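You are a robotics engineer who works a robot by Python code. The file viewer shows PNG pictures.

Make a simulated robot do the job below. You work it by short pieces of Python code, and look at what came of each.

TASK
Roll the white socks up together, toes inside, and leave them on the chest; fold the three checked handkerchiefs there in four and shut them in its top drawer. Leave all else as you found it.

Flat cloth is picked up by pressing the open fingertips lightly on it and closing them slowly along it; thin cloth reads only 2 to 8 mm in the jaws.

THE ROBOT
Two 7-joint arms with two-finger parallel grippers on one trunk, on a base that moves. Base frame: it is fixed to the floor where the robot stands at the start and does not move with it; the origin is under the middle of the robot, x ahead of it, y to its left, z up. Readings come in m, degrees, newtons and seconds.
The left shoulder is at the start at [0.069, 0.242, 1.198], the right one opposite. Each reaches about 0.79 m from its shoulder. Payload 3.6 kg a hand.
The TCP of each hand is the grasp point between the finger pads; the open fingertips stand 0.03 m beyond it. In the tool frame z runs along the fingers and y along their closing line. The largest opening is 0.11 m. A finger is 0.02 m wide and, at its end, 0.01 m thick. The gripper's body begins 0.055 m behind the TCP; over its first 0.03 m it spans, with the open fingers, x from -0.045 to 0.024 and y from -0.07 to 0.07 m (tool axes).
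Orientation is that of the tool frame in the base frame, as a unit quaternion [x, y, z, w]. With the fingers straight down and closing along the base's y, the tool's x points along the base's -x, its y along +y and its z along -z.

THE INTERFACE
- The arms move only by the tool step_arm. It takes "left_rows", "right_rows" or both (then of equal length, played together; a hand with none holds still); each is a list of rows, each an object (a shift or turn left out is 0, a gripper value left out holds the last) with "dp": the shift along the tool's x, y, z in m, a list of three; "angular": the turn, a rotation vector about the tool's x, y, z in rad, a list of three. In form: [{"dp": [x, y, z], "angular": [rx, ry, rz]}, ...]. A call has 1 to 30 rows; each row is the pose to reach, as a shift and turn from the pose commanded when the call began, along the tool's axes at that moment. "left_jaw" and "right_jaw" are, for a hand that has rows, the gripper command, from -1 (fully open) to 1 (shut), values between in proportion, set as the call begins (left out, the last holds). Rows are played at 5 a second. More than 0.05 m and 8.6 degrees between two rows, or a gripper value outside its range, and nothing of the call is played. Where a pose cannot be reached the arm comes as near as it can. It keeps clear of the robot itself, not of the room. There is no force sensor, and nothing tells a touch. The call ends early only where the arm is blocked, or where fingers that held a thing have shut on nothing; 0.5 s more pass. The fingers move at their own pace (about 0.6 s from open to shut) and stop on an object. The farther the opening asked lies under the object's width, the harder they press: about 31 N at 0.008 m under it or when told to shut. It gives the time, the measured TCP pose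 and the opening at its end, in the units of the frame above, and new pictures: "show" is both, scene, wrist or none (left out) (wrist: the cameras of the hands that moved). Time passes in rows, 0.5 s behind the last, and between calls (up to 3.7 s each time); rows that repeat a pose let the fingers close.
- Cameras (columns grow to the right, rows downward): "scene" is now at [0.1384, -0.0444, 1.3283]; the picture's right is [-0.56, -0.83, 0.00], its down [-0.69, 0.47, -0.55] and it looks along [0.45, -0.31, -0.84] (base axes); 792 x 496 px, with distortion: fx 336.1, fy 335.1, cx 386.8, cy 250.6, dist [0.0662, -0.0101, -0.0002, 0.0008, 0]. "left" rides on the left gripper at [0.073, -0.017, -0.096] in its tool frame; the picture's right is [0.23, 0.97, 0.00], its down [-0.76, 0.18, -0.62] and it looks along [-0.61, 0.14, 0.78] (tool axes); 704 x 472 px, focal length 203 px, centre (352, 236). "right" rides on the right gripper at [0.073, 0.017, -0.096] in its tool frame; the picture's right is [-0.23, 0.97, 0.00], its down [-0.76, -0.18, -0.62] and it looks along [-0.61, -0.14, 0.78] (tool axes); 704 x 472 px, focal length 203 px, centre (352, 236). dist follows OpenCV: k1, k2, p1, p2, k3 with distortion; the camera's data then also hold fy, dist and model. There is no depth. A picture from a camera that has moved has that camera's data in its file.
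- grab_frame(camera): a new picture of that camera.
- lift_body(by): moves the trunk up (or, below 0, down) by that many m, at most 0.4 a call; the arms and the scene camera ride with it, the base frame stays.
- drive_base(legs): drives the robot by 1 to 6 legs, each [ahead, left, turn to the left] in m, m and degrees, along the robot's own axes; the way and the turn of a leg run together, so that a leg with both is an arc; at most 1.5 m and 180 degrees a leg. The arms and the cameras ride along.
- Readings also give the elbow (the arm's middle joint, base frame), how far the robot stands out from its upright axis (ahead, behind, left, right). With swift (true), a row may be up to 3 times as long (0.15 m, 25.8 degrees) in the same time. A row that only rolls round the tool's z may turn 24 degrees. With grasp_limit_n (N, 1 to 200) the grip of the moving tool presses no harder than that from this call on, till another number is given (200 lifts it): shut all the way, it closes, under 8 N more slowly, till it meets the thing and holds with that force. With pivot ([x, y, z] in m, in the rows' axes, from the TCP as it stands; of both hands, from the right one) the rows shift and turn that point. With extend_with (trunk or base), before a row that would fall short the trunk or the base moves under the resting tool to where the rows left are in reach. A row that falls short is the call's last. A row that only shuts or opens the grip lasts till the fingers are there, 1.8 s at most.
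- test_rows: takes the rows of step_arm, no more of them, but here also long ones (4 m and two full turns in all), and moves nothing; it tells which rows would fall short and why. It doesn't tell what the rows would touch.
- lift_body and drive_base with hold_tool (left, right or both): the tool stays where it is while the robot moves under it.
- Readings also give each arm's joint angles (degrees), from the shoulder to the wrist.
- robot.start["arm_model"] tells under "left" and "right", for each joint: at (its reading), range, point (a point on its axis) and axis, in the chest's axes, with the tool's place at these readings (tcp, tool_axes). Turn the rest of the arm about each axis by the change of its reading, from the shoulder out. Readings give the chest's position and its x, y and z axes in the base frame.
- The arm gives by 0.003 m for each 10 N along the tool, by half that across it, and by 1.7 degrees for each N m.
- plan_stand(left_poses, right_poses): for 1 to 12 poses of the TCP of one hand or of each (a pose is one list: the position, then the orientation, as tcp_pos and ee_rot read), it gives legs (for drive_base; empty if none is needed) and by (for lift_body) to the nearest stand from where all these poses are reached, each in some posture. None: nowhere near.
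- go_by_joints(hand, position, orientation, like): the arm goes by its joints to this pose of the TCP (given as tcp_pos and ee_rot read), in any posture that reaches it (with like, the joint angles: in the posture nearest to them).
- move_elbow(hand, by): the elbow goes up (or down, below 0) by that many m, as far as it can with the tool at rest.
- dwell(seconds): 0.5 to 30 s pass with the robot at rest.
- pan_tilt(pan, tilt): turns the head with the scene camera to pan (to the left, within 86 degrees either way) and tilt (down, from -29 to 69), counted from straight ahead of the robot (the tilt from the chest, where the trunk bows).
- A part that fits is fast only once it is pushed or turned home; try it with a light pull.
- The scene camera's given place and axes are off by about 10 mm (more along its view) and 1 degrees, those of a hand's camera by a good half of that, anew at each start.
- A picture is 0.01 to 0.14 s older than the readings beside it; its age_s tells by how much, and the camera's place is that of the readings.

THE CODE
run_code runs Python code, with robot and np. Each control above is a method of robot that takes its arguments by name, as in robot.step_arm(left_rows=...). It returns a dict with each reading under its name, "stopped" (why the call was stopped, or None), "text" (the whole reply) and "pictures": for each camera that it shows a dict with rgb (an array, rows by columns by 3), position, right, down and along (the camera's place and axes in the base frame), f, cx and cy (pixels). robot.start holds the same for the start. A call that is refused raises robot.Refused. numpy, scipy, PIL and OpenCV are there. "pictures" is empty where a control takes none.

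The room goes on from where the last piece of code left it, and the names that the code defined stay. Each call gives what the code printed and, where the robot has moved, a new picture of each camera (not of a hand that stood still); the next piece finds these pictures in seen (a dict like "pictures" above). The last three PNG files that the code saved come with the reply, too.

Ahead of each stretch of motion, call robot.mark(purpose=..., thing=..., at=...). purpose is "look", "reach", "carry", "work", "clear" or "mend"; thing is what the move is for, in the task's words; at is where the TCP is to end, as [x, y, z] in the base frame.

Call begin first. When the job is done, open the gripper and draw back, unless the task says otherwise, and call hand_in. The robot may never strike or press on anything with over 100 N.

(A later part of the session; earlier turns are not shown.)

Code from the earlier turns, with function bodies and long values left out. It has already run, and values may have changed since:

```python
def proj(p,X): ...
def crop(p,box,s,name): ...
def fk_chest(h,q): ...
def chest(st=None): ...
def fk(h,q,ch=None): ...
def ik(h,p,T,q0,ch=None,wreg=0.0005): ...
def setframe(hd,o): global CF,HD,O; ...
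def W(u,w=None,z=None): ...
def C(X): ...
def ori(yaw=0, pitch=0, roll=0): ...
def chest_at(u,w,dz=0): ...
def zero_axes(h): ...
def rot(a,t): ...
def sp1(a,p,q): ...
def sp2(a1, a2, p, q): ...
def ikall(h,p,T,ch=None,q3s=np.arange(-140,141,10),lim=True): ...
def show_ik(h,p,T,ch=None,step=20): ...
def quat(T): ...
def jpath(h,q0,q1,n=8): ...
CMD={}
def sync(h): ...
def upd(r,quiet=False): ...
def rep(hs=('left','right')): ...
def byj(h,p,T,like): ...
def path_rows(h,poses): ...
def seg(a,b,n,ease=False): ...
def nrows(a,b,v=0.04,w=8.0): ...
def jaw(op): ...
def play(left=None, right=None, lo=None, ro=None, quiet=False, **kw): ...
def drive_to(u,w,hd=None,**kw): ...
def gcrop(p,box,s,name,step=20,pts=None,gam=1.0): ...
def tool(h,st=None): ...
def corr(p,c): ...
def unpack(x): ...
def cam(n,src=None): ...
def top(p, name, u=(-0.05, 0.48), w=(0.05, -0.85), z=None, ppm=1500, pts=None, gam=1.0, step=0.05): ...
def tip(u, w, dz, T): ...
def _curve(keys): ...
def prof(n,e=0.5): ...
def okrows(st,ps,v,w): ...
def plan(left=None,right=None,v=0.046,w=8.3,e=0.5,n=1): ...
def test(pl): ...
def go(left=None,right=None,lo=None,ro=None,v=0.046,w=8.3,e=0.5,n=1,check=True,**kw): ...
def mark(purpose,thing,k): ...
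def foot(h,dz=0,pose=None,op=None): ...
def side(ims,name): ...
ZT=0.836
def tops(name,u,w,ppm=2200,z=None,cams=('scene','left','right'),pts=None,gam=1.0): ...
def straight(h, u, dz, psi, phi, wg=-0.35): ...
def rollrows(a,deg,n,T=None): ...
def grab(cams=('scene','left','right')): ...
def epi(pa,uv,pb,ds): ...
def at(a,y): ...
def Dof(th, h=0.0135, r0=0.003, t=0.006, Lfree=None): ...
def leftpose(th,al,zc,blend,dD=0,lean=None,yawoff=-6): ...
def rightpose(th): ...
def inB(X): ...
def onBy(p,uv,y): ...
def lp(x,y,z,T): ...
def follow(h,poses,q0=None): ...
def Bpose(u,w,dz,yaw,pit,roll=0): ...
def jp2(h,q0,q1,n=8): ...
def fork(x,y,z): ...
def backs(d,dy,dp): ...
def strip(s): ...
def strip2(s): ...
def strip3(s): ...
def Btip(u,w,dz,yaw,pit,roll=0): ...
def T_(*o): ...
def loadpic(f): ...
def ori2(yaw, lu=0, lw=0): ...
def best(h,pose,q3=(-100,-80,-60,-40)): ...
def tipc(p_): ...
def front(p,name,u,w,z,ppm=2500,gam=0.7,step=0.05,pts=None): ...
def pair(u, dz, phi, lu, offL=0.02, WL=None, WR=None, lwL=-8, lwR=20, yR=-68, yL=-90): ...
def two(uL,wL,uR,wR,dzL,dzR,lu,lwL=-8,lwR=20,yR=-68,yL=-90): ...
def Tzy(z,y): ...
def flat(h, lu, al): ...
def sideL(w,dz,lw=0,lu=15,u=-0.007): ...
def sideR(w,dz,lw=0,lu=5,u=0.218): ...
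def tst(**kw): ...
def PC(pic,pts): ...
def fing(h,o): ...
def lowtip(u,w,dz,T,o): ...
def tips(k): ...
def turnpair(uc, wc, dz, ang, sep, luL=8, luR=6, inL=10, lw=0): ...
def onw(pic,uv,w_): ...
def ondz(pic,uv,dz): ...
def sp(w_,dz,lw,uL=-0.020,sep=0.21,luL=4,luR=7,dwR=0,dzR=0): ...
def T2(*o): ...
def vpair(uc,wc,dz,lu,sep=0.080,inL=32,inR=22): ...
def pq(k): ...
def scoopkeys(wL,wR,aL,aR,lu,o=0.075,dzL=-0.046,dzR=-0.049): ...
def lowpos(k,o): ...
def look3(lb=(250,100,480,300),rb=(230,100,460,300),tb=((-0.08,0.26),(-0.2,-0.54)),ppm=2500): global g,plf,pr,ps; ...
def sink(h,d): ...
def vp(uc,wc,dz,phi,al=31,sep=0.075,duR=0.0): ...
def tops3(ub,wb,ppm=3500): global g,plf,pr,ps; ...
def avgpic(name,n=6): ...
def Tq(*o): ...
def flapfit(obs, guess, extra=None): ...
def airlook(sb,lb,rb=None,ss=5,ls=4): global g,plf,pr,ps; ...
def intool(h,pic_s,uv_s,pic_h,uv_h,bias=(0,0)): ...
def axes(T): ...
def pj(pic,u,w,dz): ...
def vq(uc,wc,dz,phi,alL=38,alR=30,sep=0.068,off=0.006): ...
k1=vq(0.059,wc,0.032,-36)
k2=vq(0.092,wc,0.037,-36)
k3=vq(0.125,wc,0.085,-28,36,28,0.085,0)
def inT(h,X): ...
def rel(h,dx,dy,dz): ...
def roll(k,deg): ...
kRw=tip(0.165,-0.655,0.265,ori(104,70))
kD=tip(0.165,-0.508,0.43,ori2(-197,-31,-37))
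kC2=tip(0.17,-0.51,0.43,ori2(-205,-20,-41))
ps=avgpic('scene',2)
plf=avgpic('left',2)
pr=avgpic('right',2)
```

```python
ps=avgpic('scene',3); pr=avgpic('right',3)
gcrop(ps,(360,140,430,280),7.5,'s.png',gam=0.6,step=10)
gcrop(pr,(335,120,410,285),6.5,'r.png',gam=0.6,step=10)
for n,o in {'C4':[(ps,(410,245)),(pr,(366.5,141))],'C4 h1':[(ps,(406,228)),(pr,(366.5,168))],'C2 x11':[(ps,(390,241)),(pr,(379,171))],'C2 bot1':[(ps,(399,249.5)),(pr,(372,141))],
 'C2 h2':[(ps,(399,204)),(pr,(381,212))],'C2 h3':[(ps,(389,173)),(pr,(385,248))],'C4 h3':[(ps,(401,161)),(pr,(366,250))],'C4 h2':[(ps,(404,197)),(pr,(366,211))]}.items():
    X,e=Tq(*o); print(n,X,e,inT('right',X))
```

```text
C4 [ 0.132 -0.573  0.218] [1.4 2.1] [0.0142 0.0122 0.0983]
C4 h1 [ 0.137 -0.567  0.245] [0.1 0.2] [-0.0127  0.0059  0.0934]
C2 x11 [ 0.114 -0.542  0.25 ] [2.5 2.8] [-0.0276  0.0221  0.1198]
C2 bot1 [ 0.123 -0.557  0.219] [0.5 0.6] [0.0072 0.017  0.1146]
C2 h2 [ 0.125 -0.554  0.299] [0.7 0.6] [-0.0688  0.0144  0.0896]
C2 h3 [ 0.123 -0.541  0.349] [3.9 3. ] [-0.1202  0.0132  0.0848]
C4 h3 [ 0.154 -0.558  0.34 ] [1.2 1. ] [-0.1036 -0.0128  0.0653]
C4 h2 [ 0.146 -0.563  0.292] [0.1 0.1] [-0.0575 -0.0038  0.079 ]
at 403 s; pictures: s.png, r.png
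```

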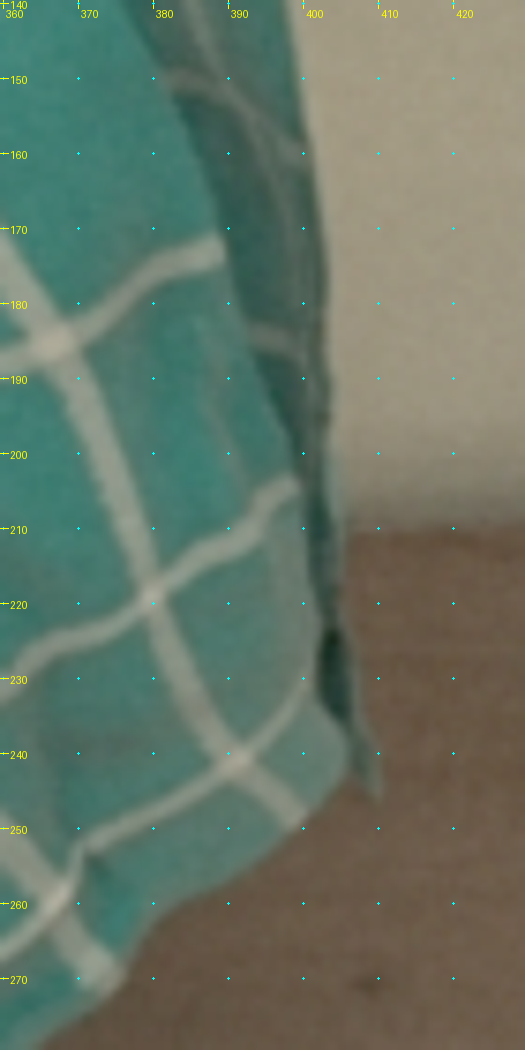

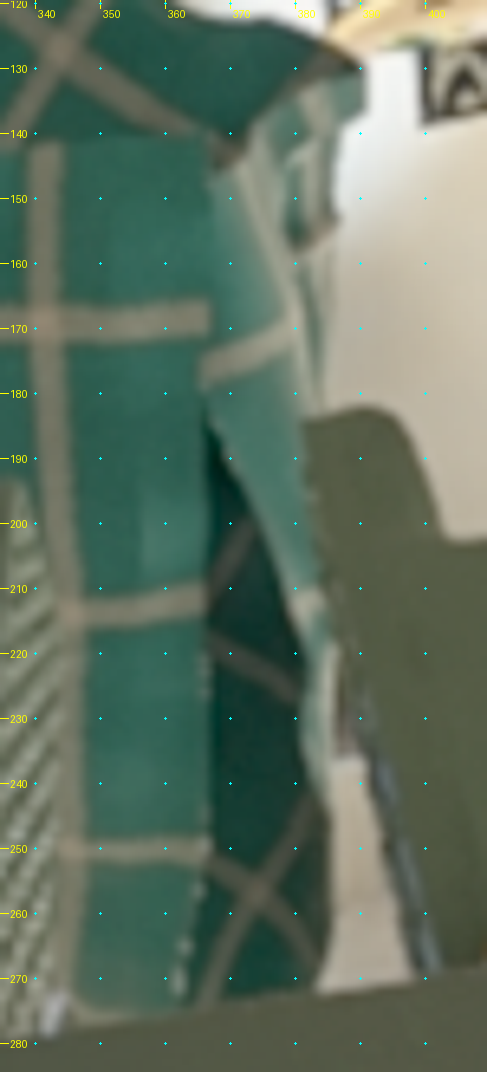

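```python
av=np.array([np.cos(np.radians(104)),np.sin(np.radians(104))]); bv=np.array([-av[1],av[0]]); O=np.array([0.125,-0.554])
print(av,bv)
TRg=ori(104,70)
def ab(a,b,dz,T=None):
    q=O+a*av+b*bv; return tip(q[0],q[1],dz,TRg if T is None else T)
k1=ab(-0.04,0.008,0.331); k2=ab(0.022,0.008,0.308); k3=ab(0.008,0.017,0.245)
print(tst(right=[k1,k2,k3],v=0.02))
mark('reach','teal handkerchief: second corner',k1)
go(right=[k1],v=0.025)
ps=avgpic('scene',2); pr=avgpic('right',2)
gcrop(ps,(350,130,470,280),6.5,'s.png',gam=0.6,step=10)
gcrop(pr,(290,90,430,285),5.5,'r.png',gam=0.6,step=10)
```

```text
[-0.2419  0.9703] [-0.9703 -0.2419]
Traceback (most recent call last):
  File "code266", line 6, in <module>
    k1=ab(-0.04,0.008,0.331); k2=ab(0.022,0.008,0.308); k3=ab(0.008,0.017,0.245)
  File "code266", line 5, in ab
    q=O+a*av+b*bv; return tip(q[0],q[1],dz,TRg if T is None else T)
                          ~~~^^^^^^^^^^^^^^^^^^^^^^^^^^^^^^^^^^^^^^
  File "code18", line 5, in tip
    return (W(u,w,ZT+dz)-0.03*T[:,2],T)
            ~^^^^^^^^^^^
  File "code6", line 16, in W
    v=np.array(u if w is None else [u,w,z],float); return v@CF.T+O
                                                          ~~~~~~^~
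ValueError: operands could not be broadcast together with shapes (3,) (2,)
at 403 s; pictures: none, as the robot has not moved
```

```python
O2=np.array([0.125,-0.554])
O=kC2[0]+0.03*kC2[1][:,2]-np.array([0.17,-0.51,ZT+0.43])@CF.T
print(O)
print(tips(kC2),tips(kD),tips(kRw),tips(CMD['right']))
rep()
def ab(a_,b_,dz,T=None):
    q=O2+a_*av+b_*bv; return tip(q[0],q[1],dz,TRg if T is None else T)
k1=ab(-0.04,0.008,0.331); k2=ab(0.022,0.008,0.308); k3=ab(0.008,0.017,0.245)
print([tips(k) for k in (k1,k2,k3)])
print(tst(right=[k1,k2,k3],v=0.02))
```

```text
[ 0.5138 -0.0491  0.    ]
[ 0.17 -0.51  0.43] [ 0.165 -0.508  0.43 ] [ 0.165 -0.655  0.265] [ 0.165 -0.655  0.265]
left C [ 0.1774 -0.4911  1.2871] z [-0.25 -0.66 -0.71] y [-0.2  -0.69  0.7 ] open 0.0018 q [  87    4  -32   63  148 -142  -79]
right C [ 0.1717 -0.6827  1.1114] z [-0.23  0.91 -0.34] y [-0.97 -0.24 -0.  ] open 0.0279 q [  60   42  -45   75  163 -108  -44]
t 401.7 chest [0.1002, -0.4491, 1.2609]
[array([ 0.1269, -0.5947,  0.331 ]), array([ 0.1119, -0.5346,  0.308 ]), array([ 0.1066, -0.5504,  0.245 ])]
every row is in reach
at 403 s; pictures: scene
```

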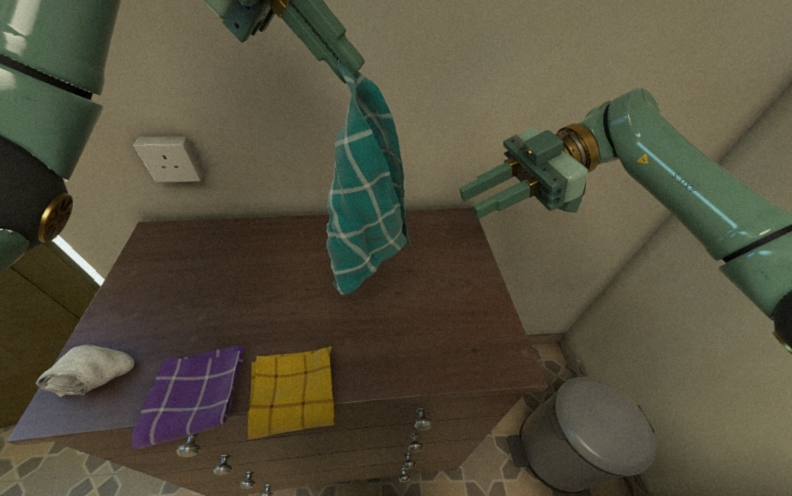

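```python
mark('reach','teal handkerchief: second corner',k1)
go(right=[k1],v=0.025)
ps=avgpic('scene',2); pr=avgpic('right',2)
gcrop(ps,(350,130,470,280),6.5,'s.png',gam=0.6,step=10)
gcrop(pr,(290,70,430,285),5,'r.png',gam=0.6,step=10)
```

```text
right err [ 0.0005 -0.0009  0.0003] deg 0.2
right C [ 0.1342 -0.623   1.1776] z [-0.23  0.91 -0.34] y [-0.97 -0.24 -0.  ] open 0.0279 q [ 63  43 -44  92 157 -95 -33]
t 404.2 chest [0.1003, -0.4491, 1.2609]
at 404 s; pictures: scene, right, s.png, r.png
```

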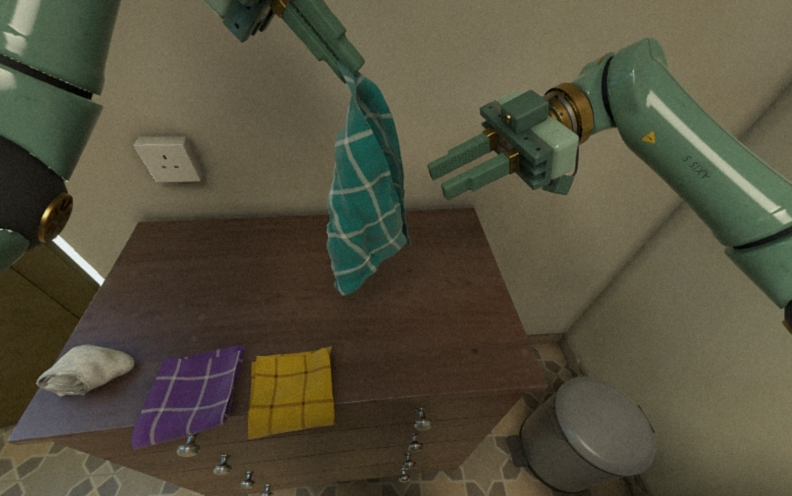

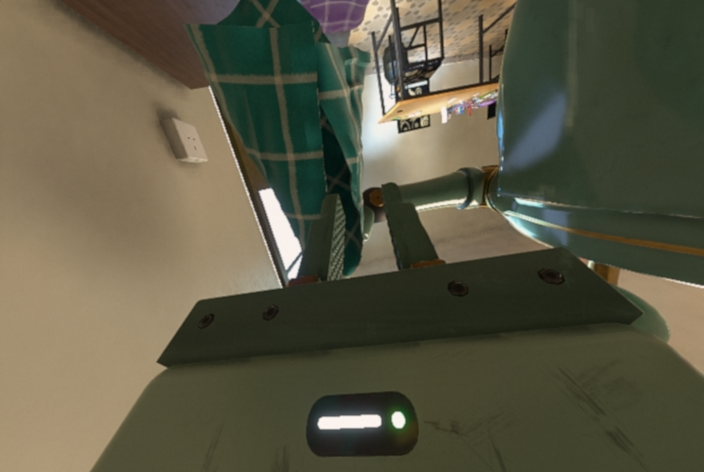

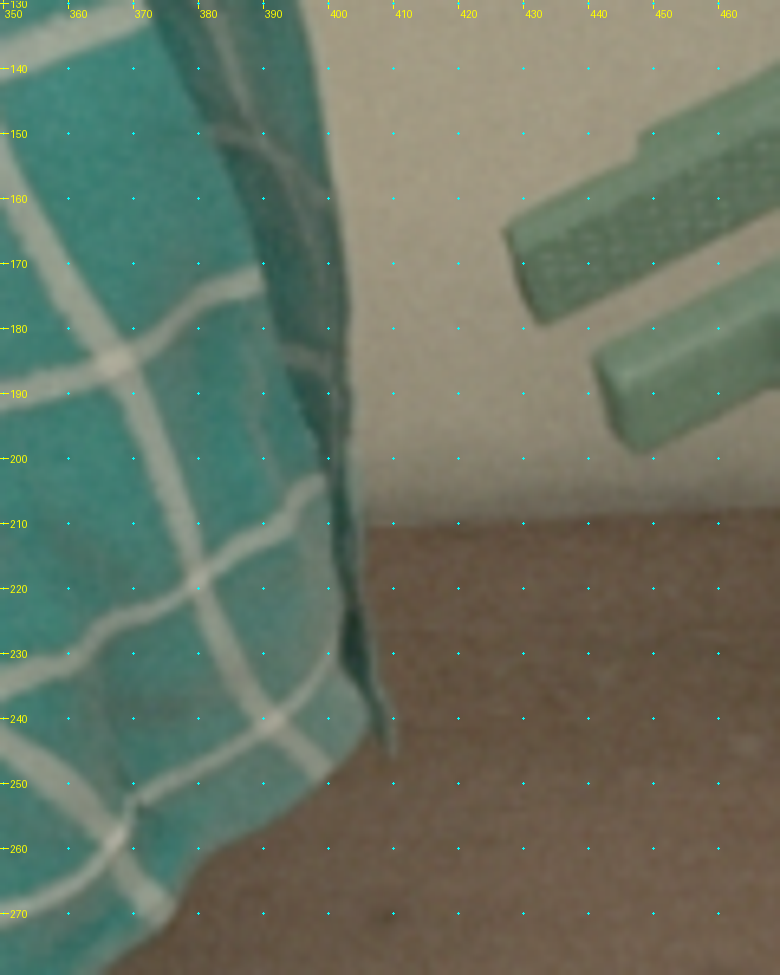

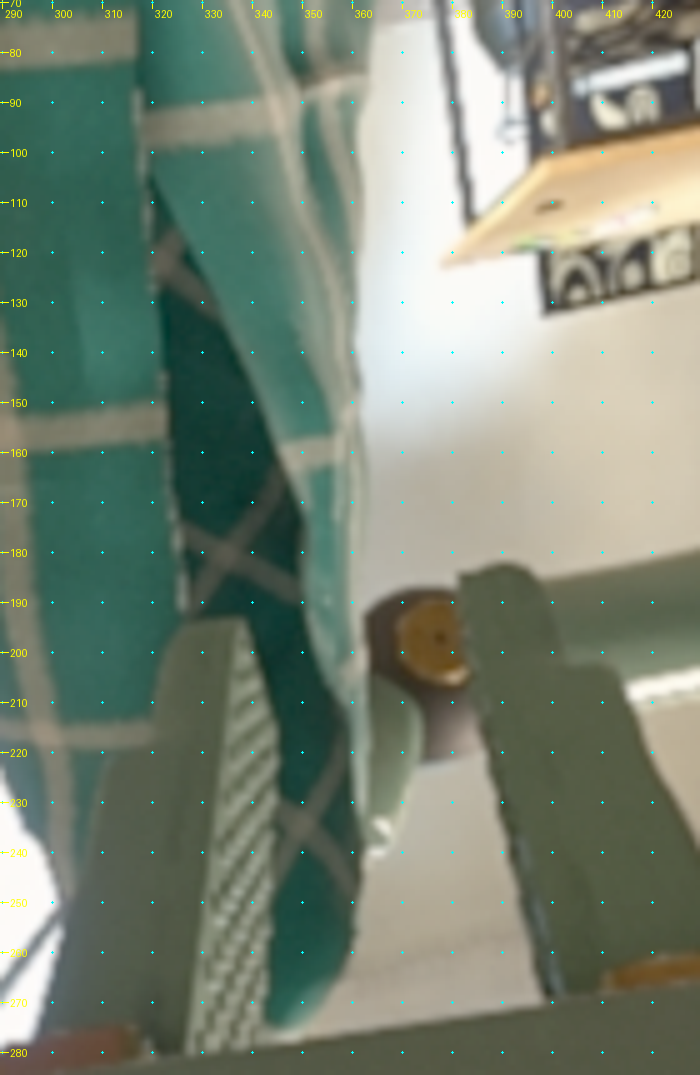

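```python
print(pj(pr,0.125,-0.554,0.299),pj(pr,0.146,-0.563,0.292))
p_,T_r=CMD['right']; tp=p_+0.03*T_r[:,2]
pts=[]
for z_ in (0,0.03,0.045):
    row=[]
    for x_,y_ in ((0.01,-0.014),(0.01,-0.024),(-0.01,-0.014),(-0.01,-0.024)):
        uv=proj(pr,tp+T_r@np.array([x_,y_,z_]))[0]; row.append(np.round(uv,1))
        if z_>0: pts.append(tuple(uv))
    print(z_,row)
for n,o in {'C2 h2':[(ps,(399.5,203.5)),(pr,(346,160))],'C4 h2':[(ps,(404,197)),(pr,(323,154))],'C2 h3':[(ps,(390,172)),(pr,(358,213))],'C2 x11':[(ps,(391,240.5)),(pr,(347,92))]}.items():
    X,e=Tq(*o); print(n,X,e,inT('right',X))
gcrop(pr,(300,130,400,240),9,'r.png',gam=0.6,step=10,pts=pts)
```

```text
[[347.2 157.1]] [[320.5 152.2]]
0 [array([339.3, 192.1]), array([325. , 195.1]), array([346.5, 216.6]), array([333.3, 219.1])]
0.03 [array([341.3, 174.6]), array([329. , 177.3]), array([347.3, 197. ]), array([335.9, 199.3])]
0.045 [array([342. , 167.6]), array([330.6, 170.2]), array([347.6, 189.1]), array([336.9, 191.3])]
C2 h2 [ 0.126 -0.554  0.3  ] [1.2 1.8] [ 0.0155 -0.009   0.048 ]
C4 h2 [ 0.144 -0.562  0.293] [0.4 0.7] [ 0.0263 -0.0245  0.039 ]
C2 h3 [ 0.123 -0.541  0.348] [1.8 2. ] [-0.0341 -0.0092  0.0441]
C2 x11 [ 0.112 -0.544  0.249] [0.8 1.4] [0.059  0.0022 0.0777]
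at 404 s; pictures: r.png
```

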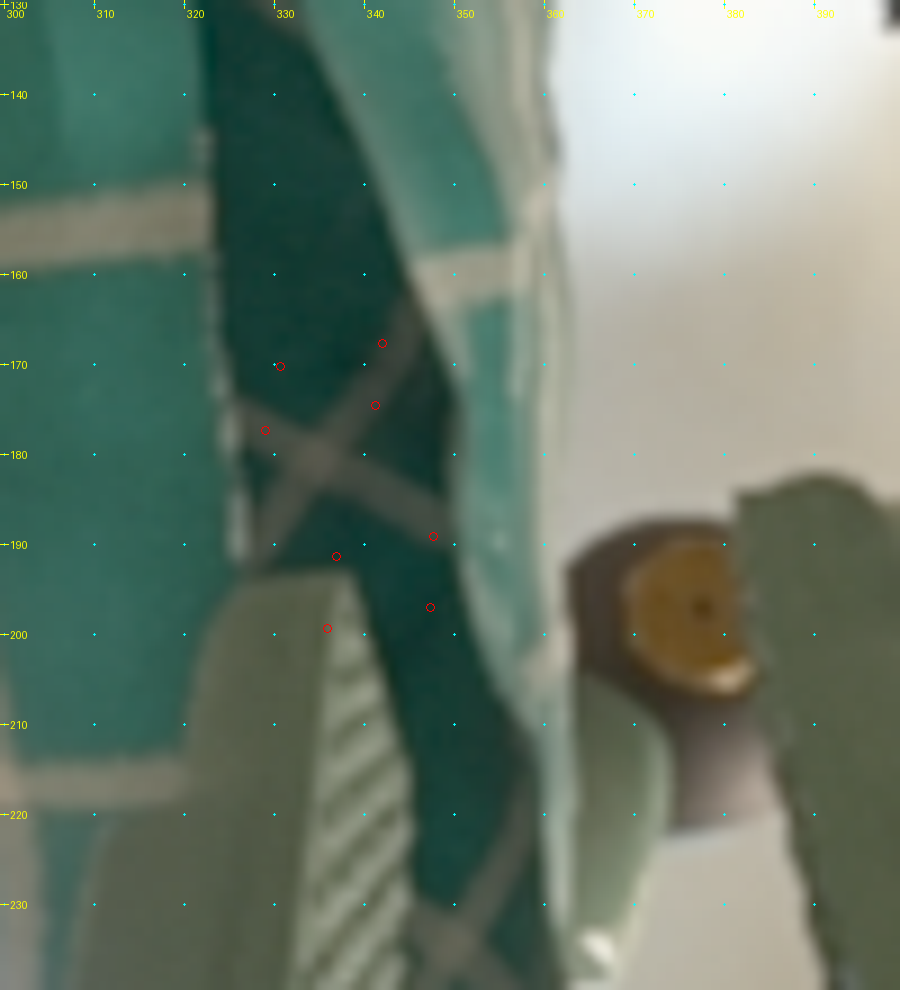

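```python
k2=ab(0.022,0.008,0.308); k2b=ab(0.02,0.014,0.275); k3=ab(0.012,0.020,0.246)
mark('reach','teal handkerchief: second corner',k3)
go(right=[k2,k2b,k3],v=0.013)
```

```text
right err [ 0.0004 -0.001   0.    ] deg 0.2
right C [ 0.1099 -0.5756  1.0923] z [-0.23  0.91 -0.34] y [-0.97 -0.24 -0.  ] open 0.0279 q [ 51  38 -44  97 145 -86 -40]
t 407.3 chest [0.1003, -0.4492, 1.2609]
at 407 s; pictures: scene, right
```

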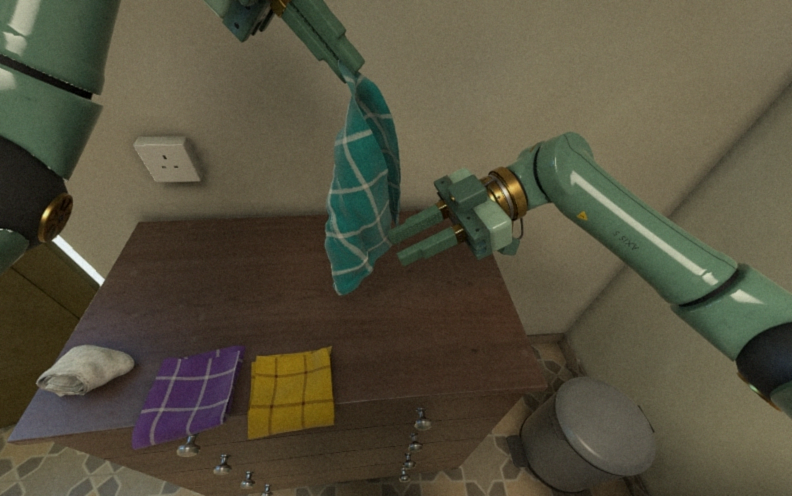

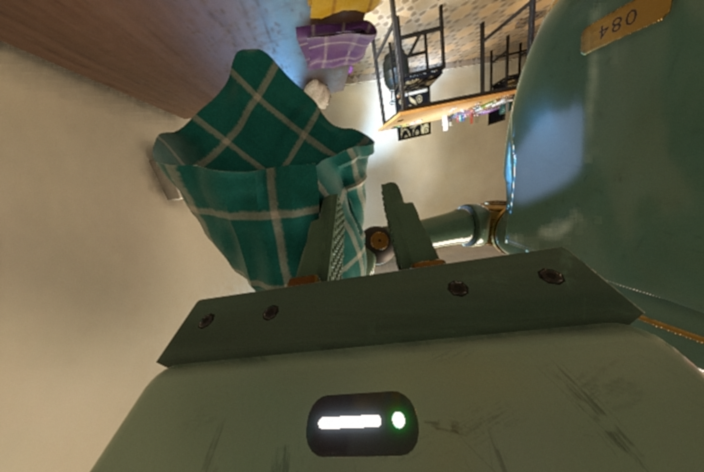

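```python
ps=avgpic('scene',2); pr=avgpic('right',2)
gcrop(ps,(320,160,470,310),6.5,'s.png',gam=0.6,step=10)
gcrop(pr,(290,130,440,285),6.5,'r.png',gam=0.6,step=10)
```

```text
at 408 s; pictures: s.png, r.png
```

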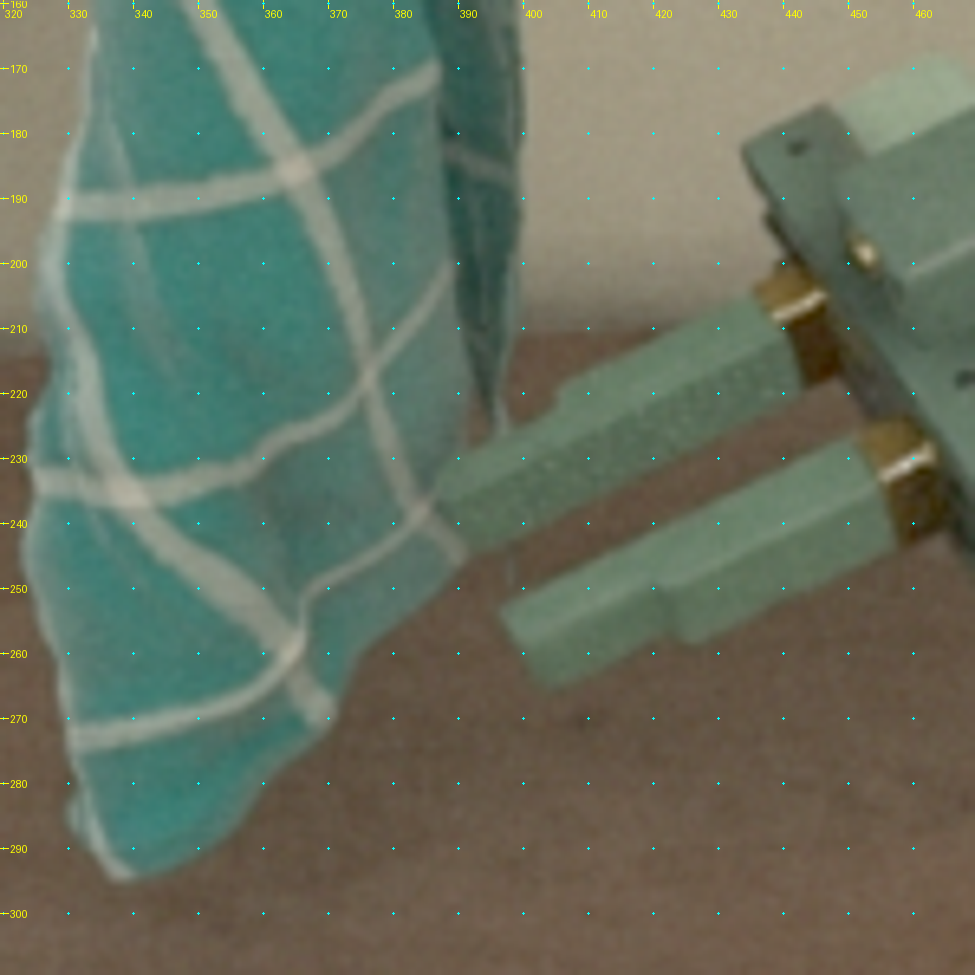

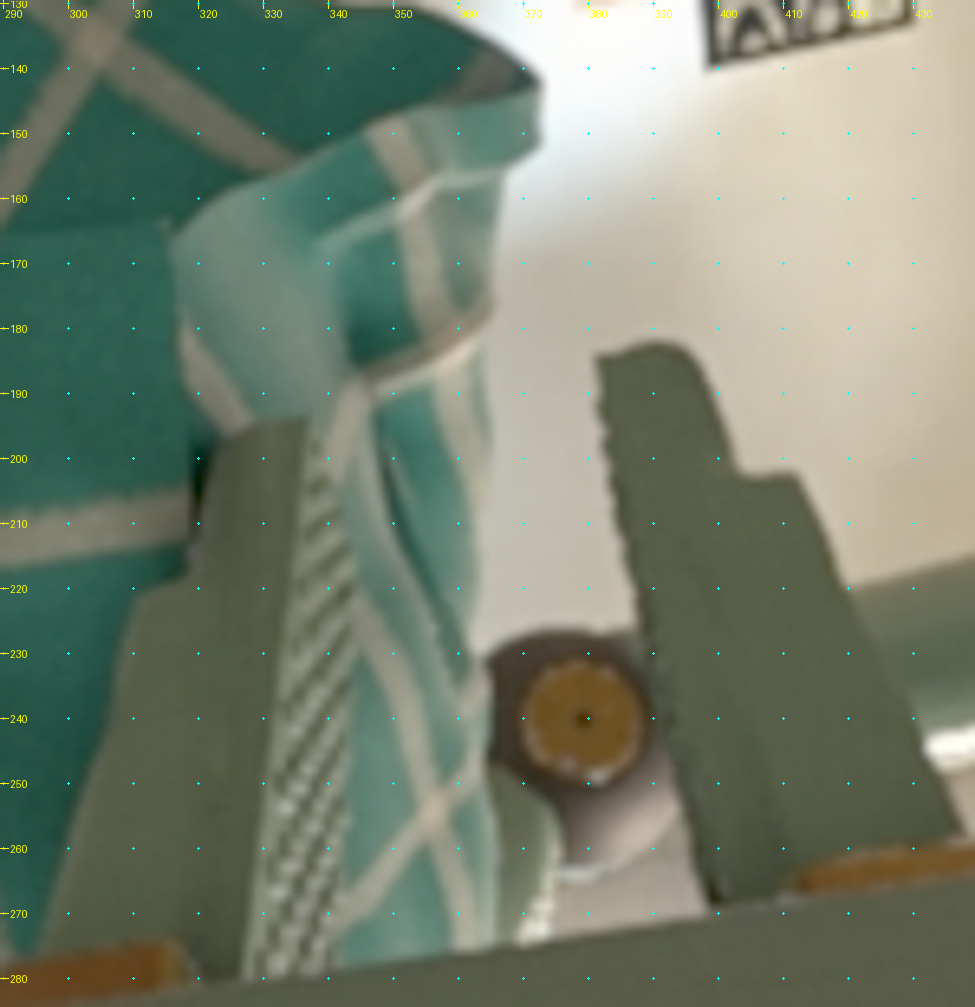

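```python
ks=[ab(-0.03,0.016,0.27), ab(-0.036,0.003,0.356)]
print(tst(right=ks,v=0.025))
mark('mend','teal handkerchief: free the tucked corner',ks[-1])
go(right=ks,v=0.025)
```

```text
every row is in reach
right err [-0.0001 -0.0005  0.0002] deg 0.2
right C [ 0.1375 -0.6175  1.2025] z [-0.23  0.91 -0.34] y [-0.97 -0.24 -0.  ] open 0.0279 q [ 66  41 -43  92 158 -96 -30]
t 409.6 chest [0.1004, -0.4491, 1.2609]
at 410 s; pictures: scene, right
```

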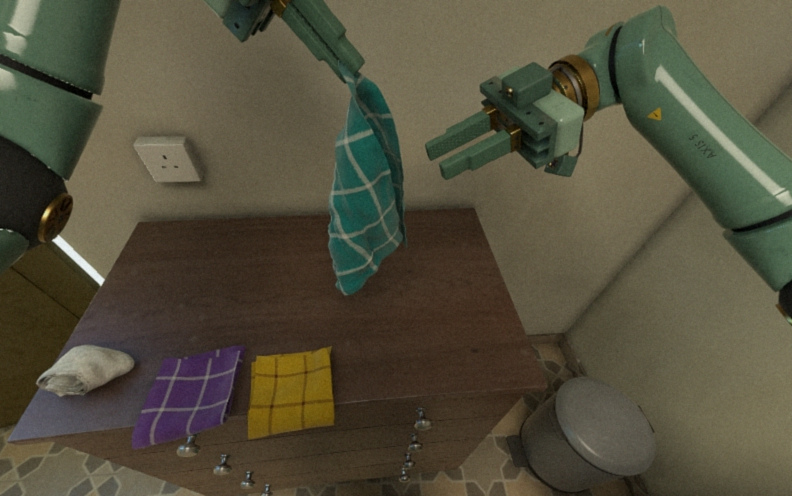

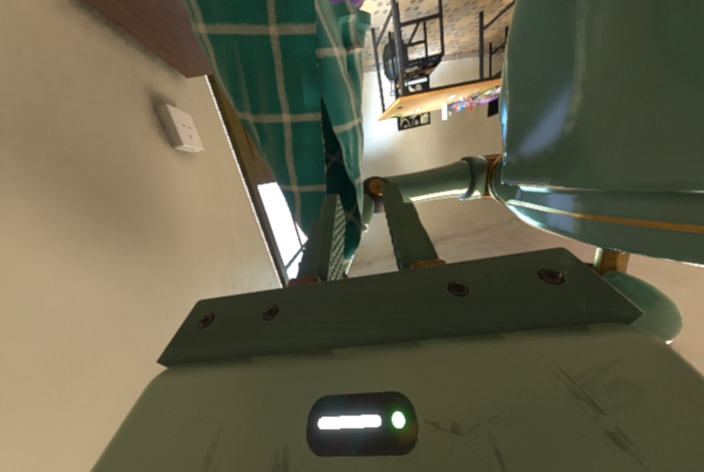

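```python
ps=avgpic('scene',2); pr=avgpic('right',2)
gcrop(ps,(340,100,470,280),5.5,'s.png',gam=0.6,step=10)
p_,T_r=CMD['right']; tp=p_+0.03*T_r[:,2]
pts=[tuple(proj(pr,tp+T_r@np.array([x_,y_,z_]))[0]) for z_ in (0.03,0.05) for x_,y_ in ((0.01,-0.0155),(0.01,-0.0255),(-0.01,-0.0155),(-0.01,-0.0255))]
gcrop(pr,(280,20,420,270),4.2,'r.png',gam=0.6,step=10,pts=pts)
```

```text
at 410 s; pictures: s.png, r.png
```

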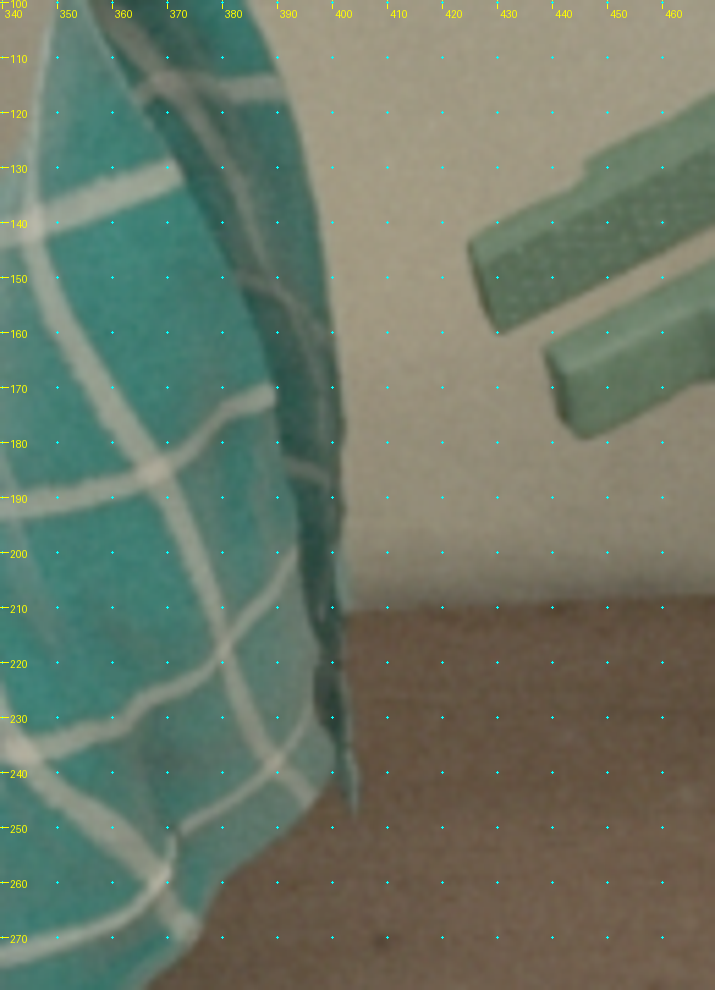

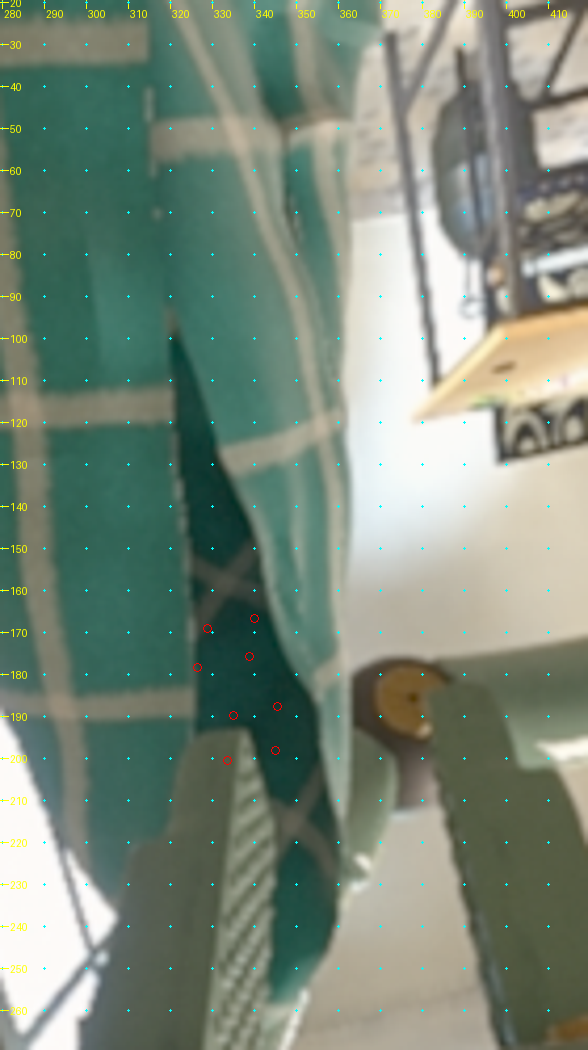

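```python
k2=ab(0.034,0.003,0.336)
mark('mend','teal handkerchief: free the tucked corner',k2)
go(right=[ab(-0.01,0.002,0.351),k2],v=0.015)
ps=avgpic('scene',2); pr=avgpic('right',2)
gcrop(ps,(340,100,470,280),5.5,'s.png',gam=0.6,step=10)
gcrop(pr,(280,60,420,285),4.4,'r.png',gam=0.6,step=10)
```

```text
right err [ 0.0005 -0.0007 -0.0004] deg 0.2
right C [ 0.1211 -0.5498  1.1819] z [-0.23  0.91 -0.34] y [-0.97 -0.24 -0.  ] open 0.0279 q [ 64  36 -46  97 147 -85 -29]
t 411.5 chest [0.1004, -0.4491, 1.261]
at 412 s; pictures: scene, right, s.png, r.png
```

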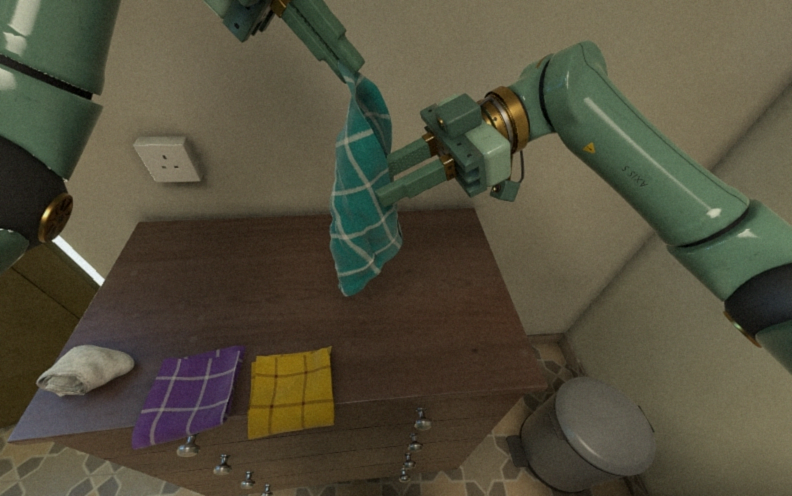

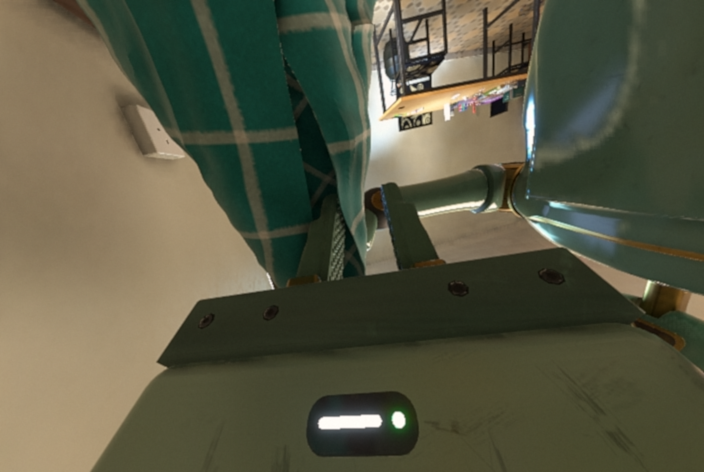

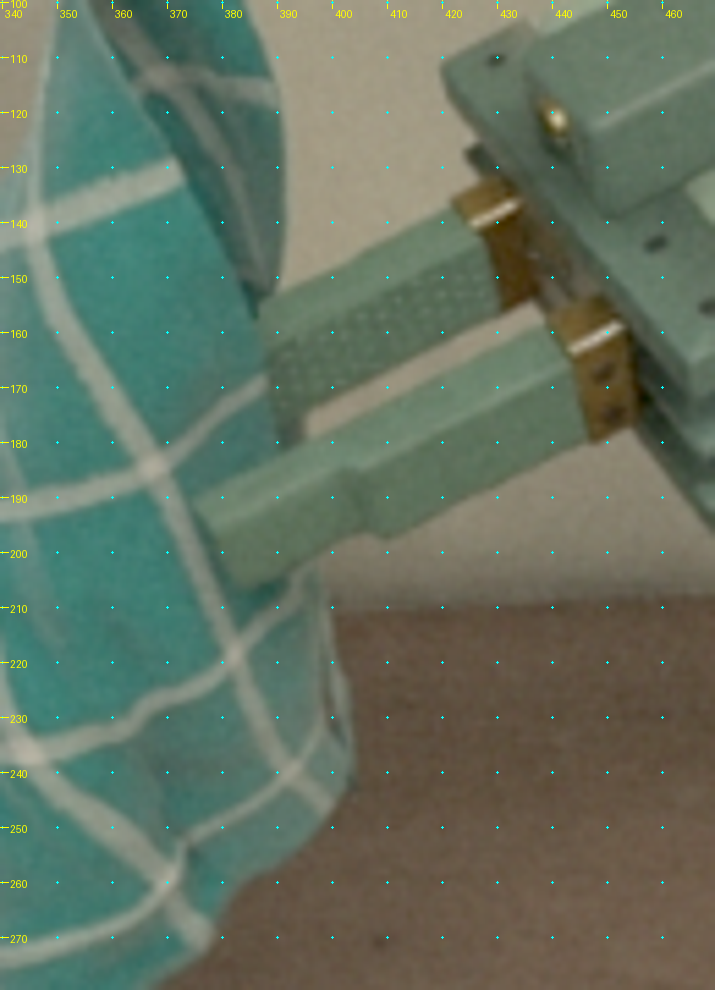

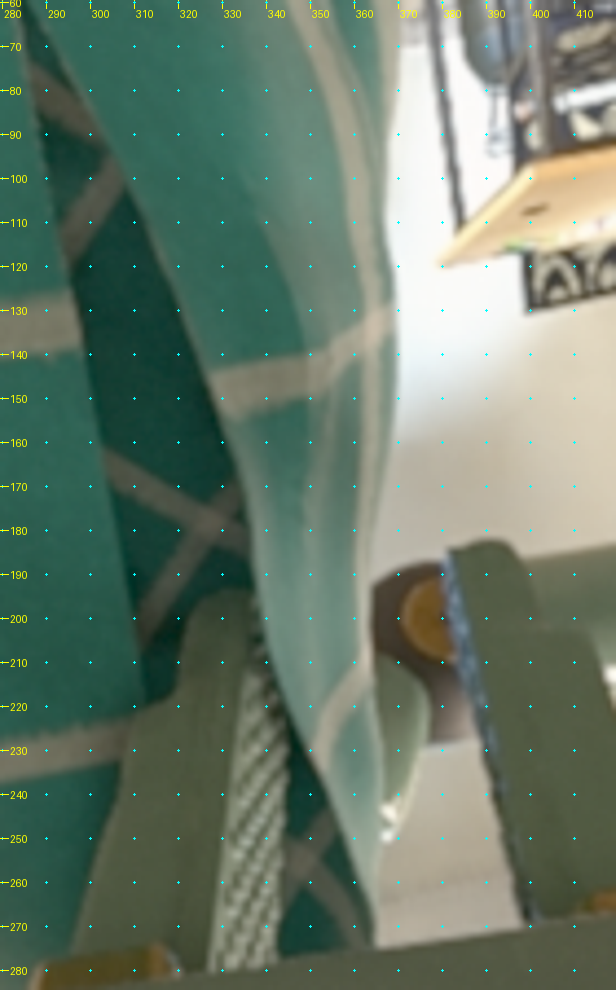

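```python
k2c=ab(0.037,0.004,0.336)
pl=plan(right=[k2c],e=0)
play(None,pl['right']+[pl['right'][-1]]*3,ro=0,grasp_limit_n=25)
ks=[ab(0.034,0.022,0.358),ab(0.033,0.040,0.390)]
print(tst(right=ks,v=0.012))
go(right=ks,v=0.012)
```

```text
right err [ 0.0006 -0.0007  0.    ] deg 0.2
right C [ 0.1196 -0.5471  1.1823] z [-0.23  0.91 -0.34] y [-0.97 -0.24 -0.  ] open 0.0018 q [ 64  35 -46  98 146 -85 -29]
t 414.3 chest [0.1003, -0.4491, 1.261]
every row is in reach
right err [ 0.0005 -0.0009 -0.0008] deg 0.1
right C [ 0.0855 -0.5599  1.2355] z [-0.23  0.91 -0.34] y [-0.97 -0.24 -0.  ] open 0.0018 q [ 68  40 -44 106 149 -83 -21]
t 416.2 chest [0.1003, -0.4491, 1.261]
at 416 s; pictures: scene, right
```

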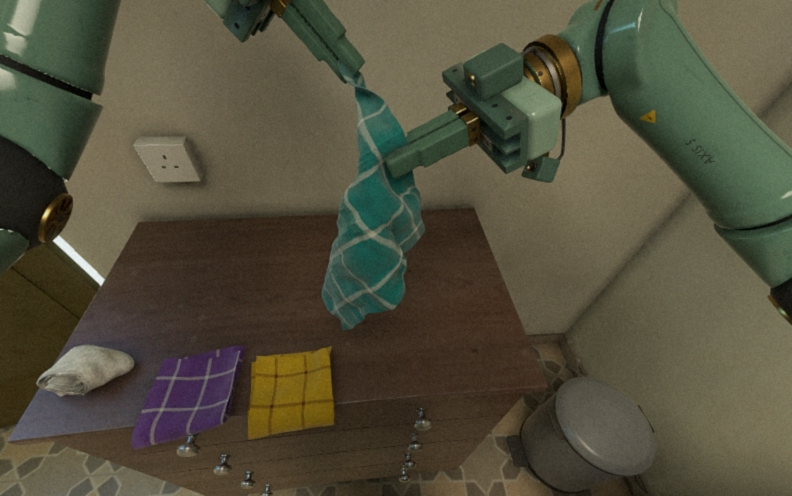

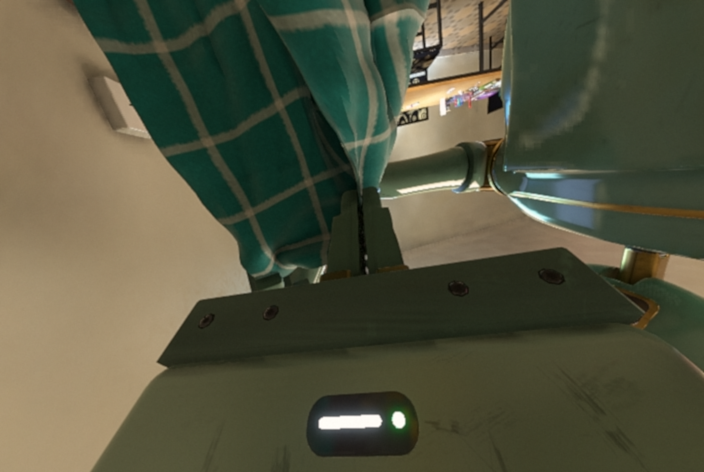

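```python
ps=avgpic('scene',2); pr=avgpic('right',2)
gcrop(ps,(300,60,470,320),4,'s.png',gam=0.6,step=10)
gcrop(pr,(200,0,440,285),3.6,'r.png',gam=0.6,step=10)
```

```text
at 418 s; pictures: s.png, r.png
```

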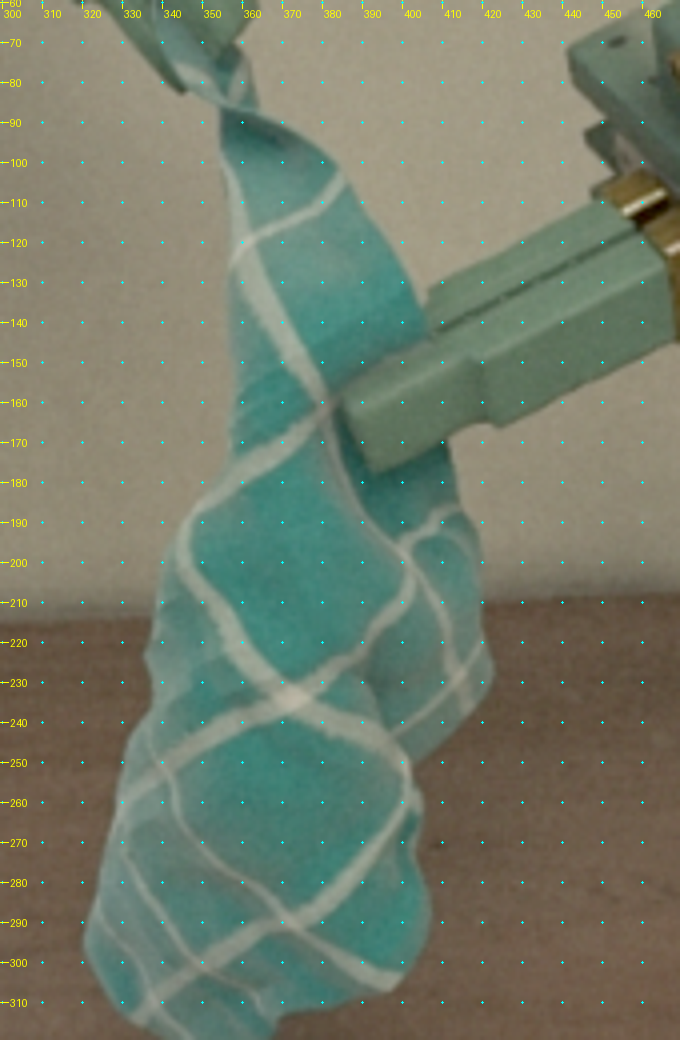

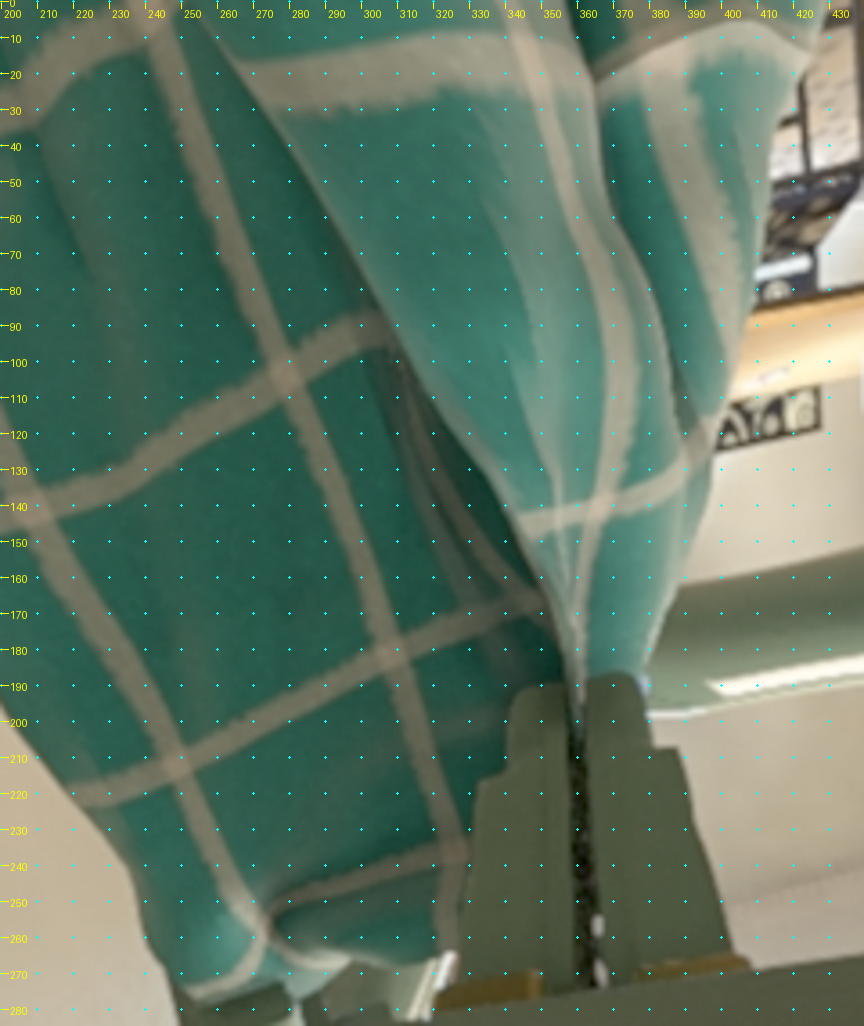

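```python
ps=avgpic('scene',2); pr=avgpic('right',2); plf=avgpic('left',2)
gcrop(pr,(40,0,460,300),2.6,'r.png',gam=0.6,step=20)
gcrop(plf,(60,0,480,300),2.6,'l.png',gam=0.6,step=20)
gcrop(ps,(300,160,450,345),5.5,'s.png',gam=0.6,step=10)
```

```text
at 419 s; pictures: r.png, l.png, s.png
```

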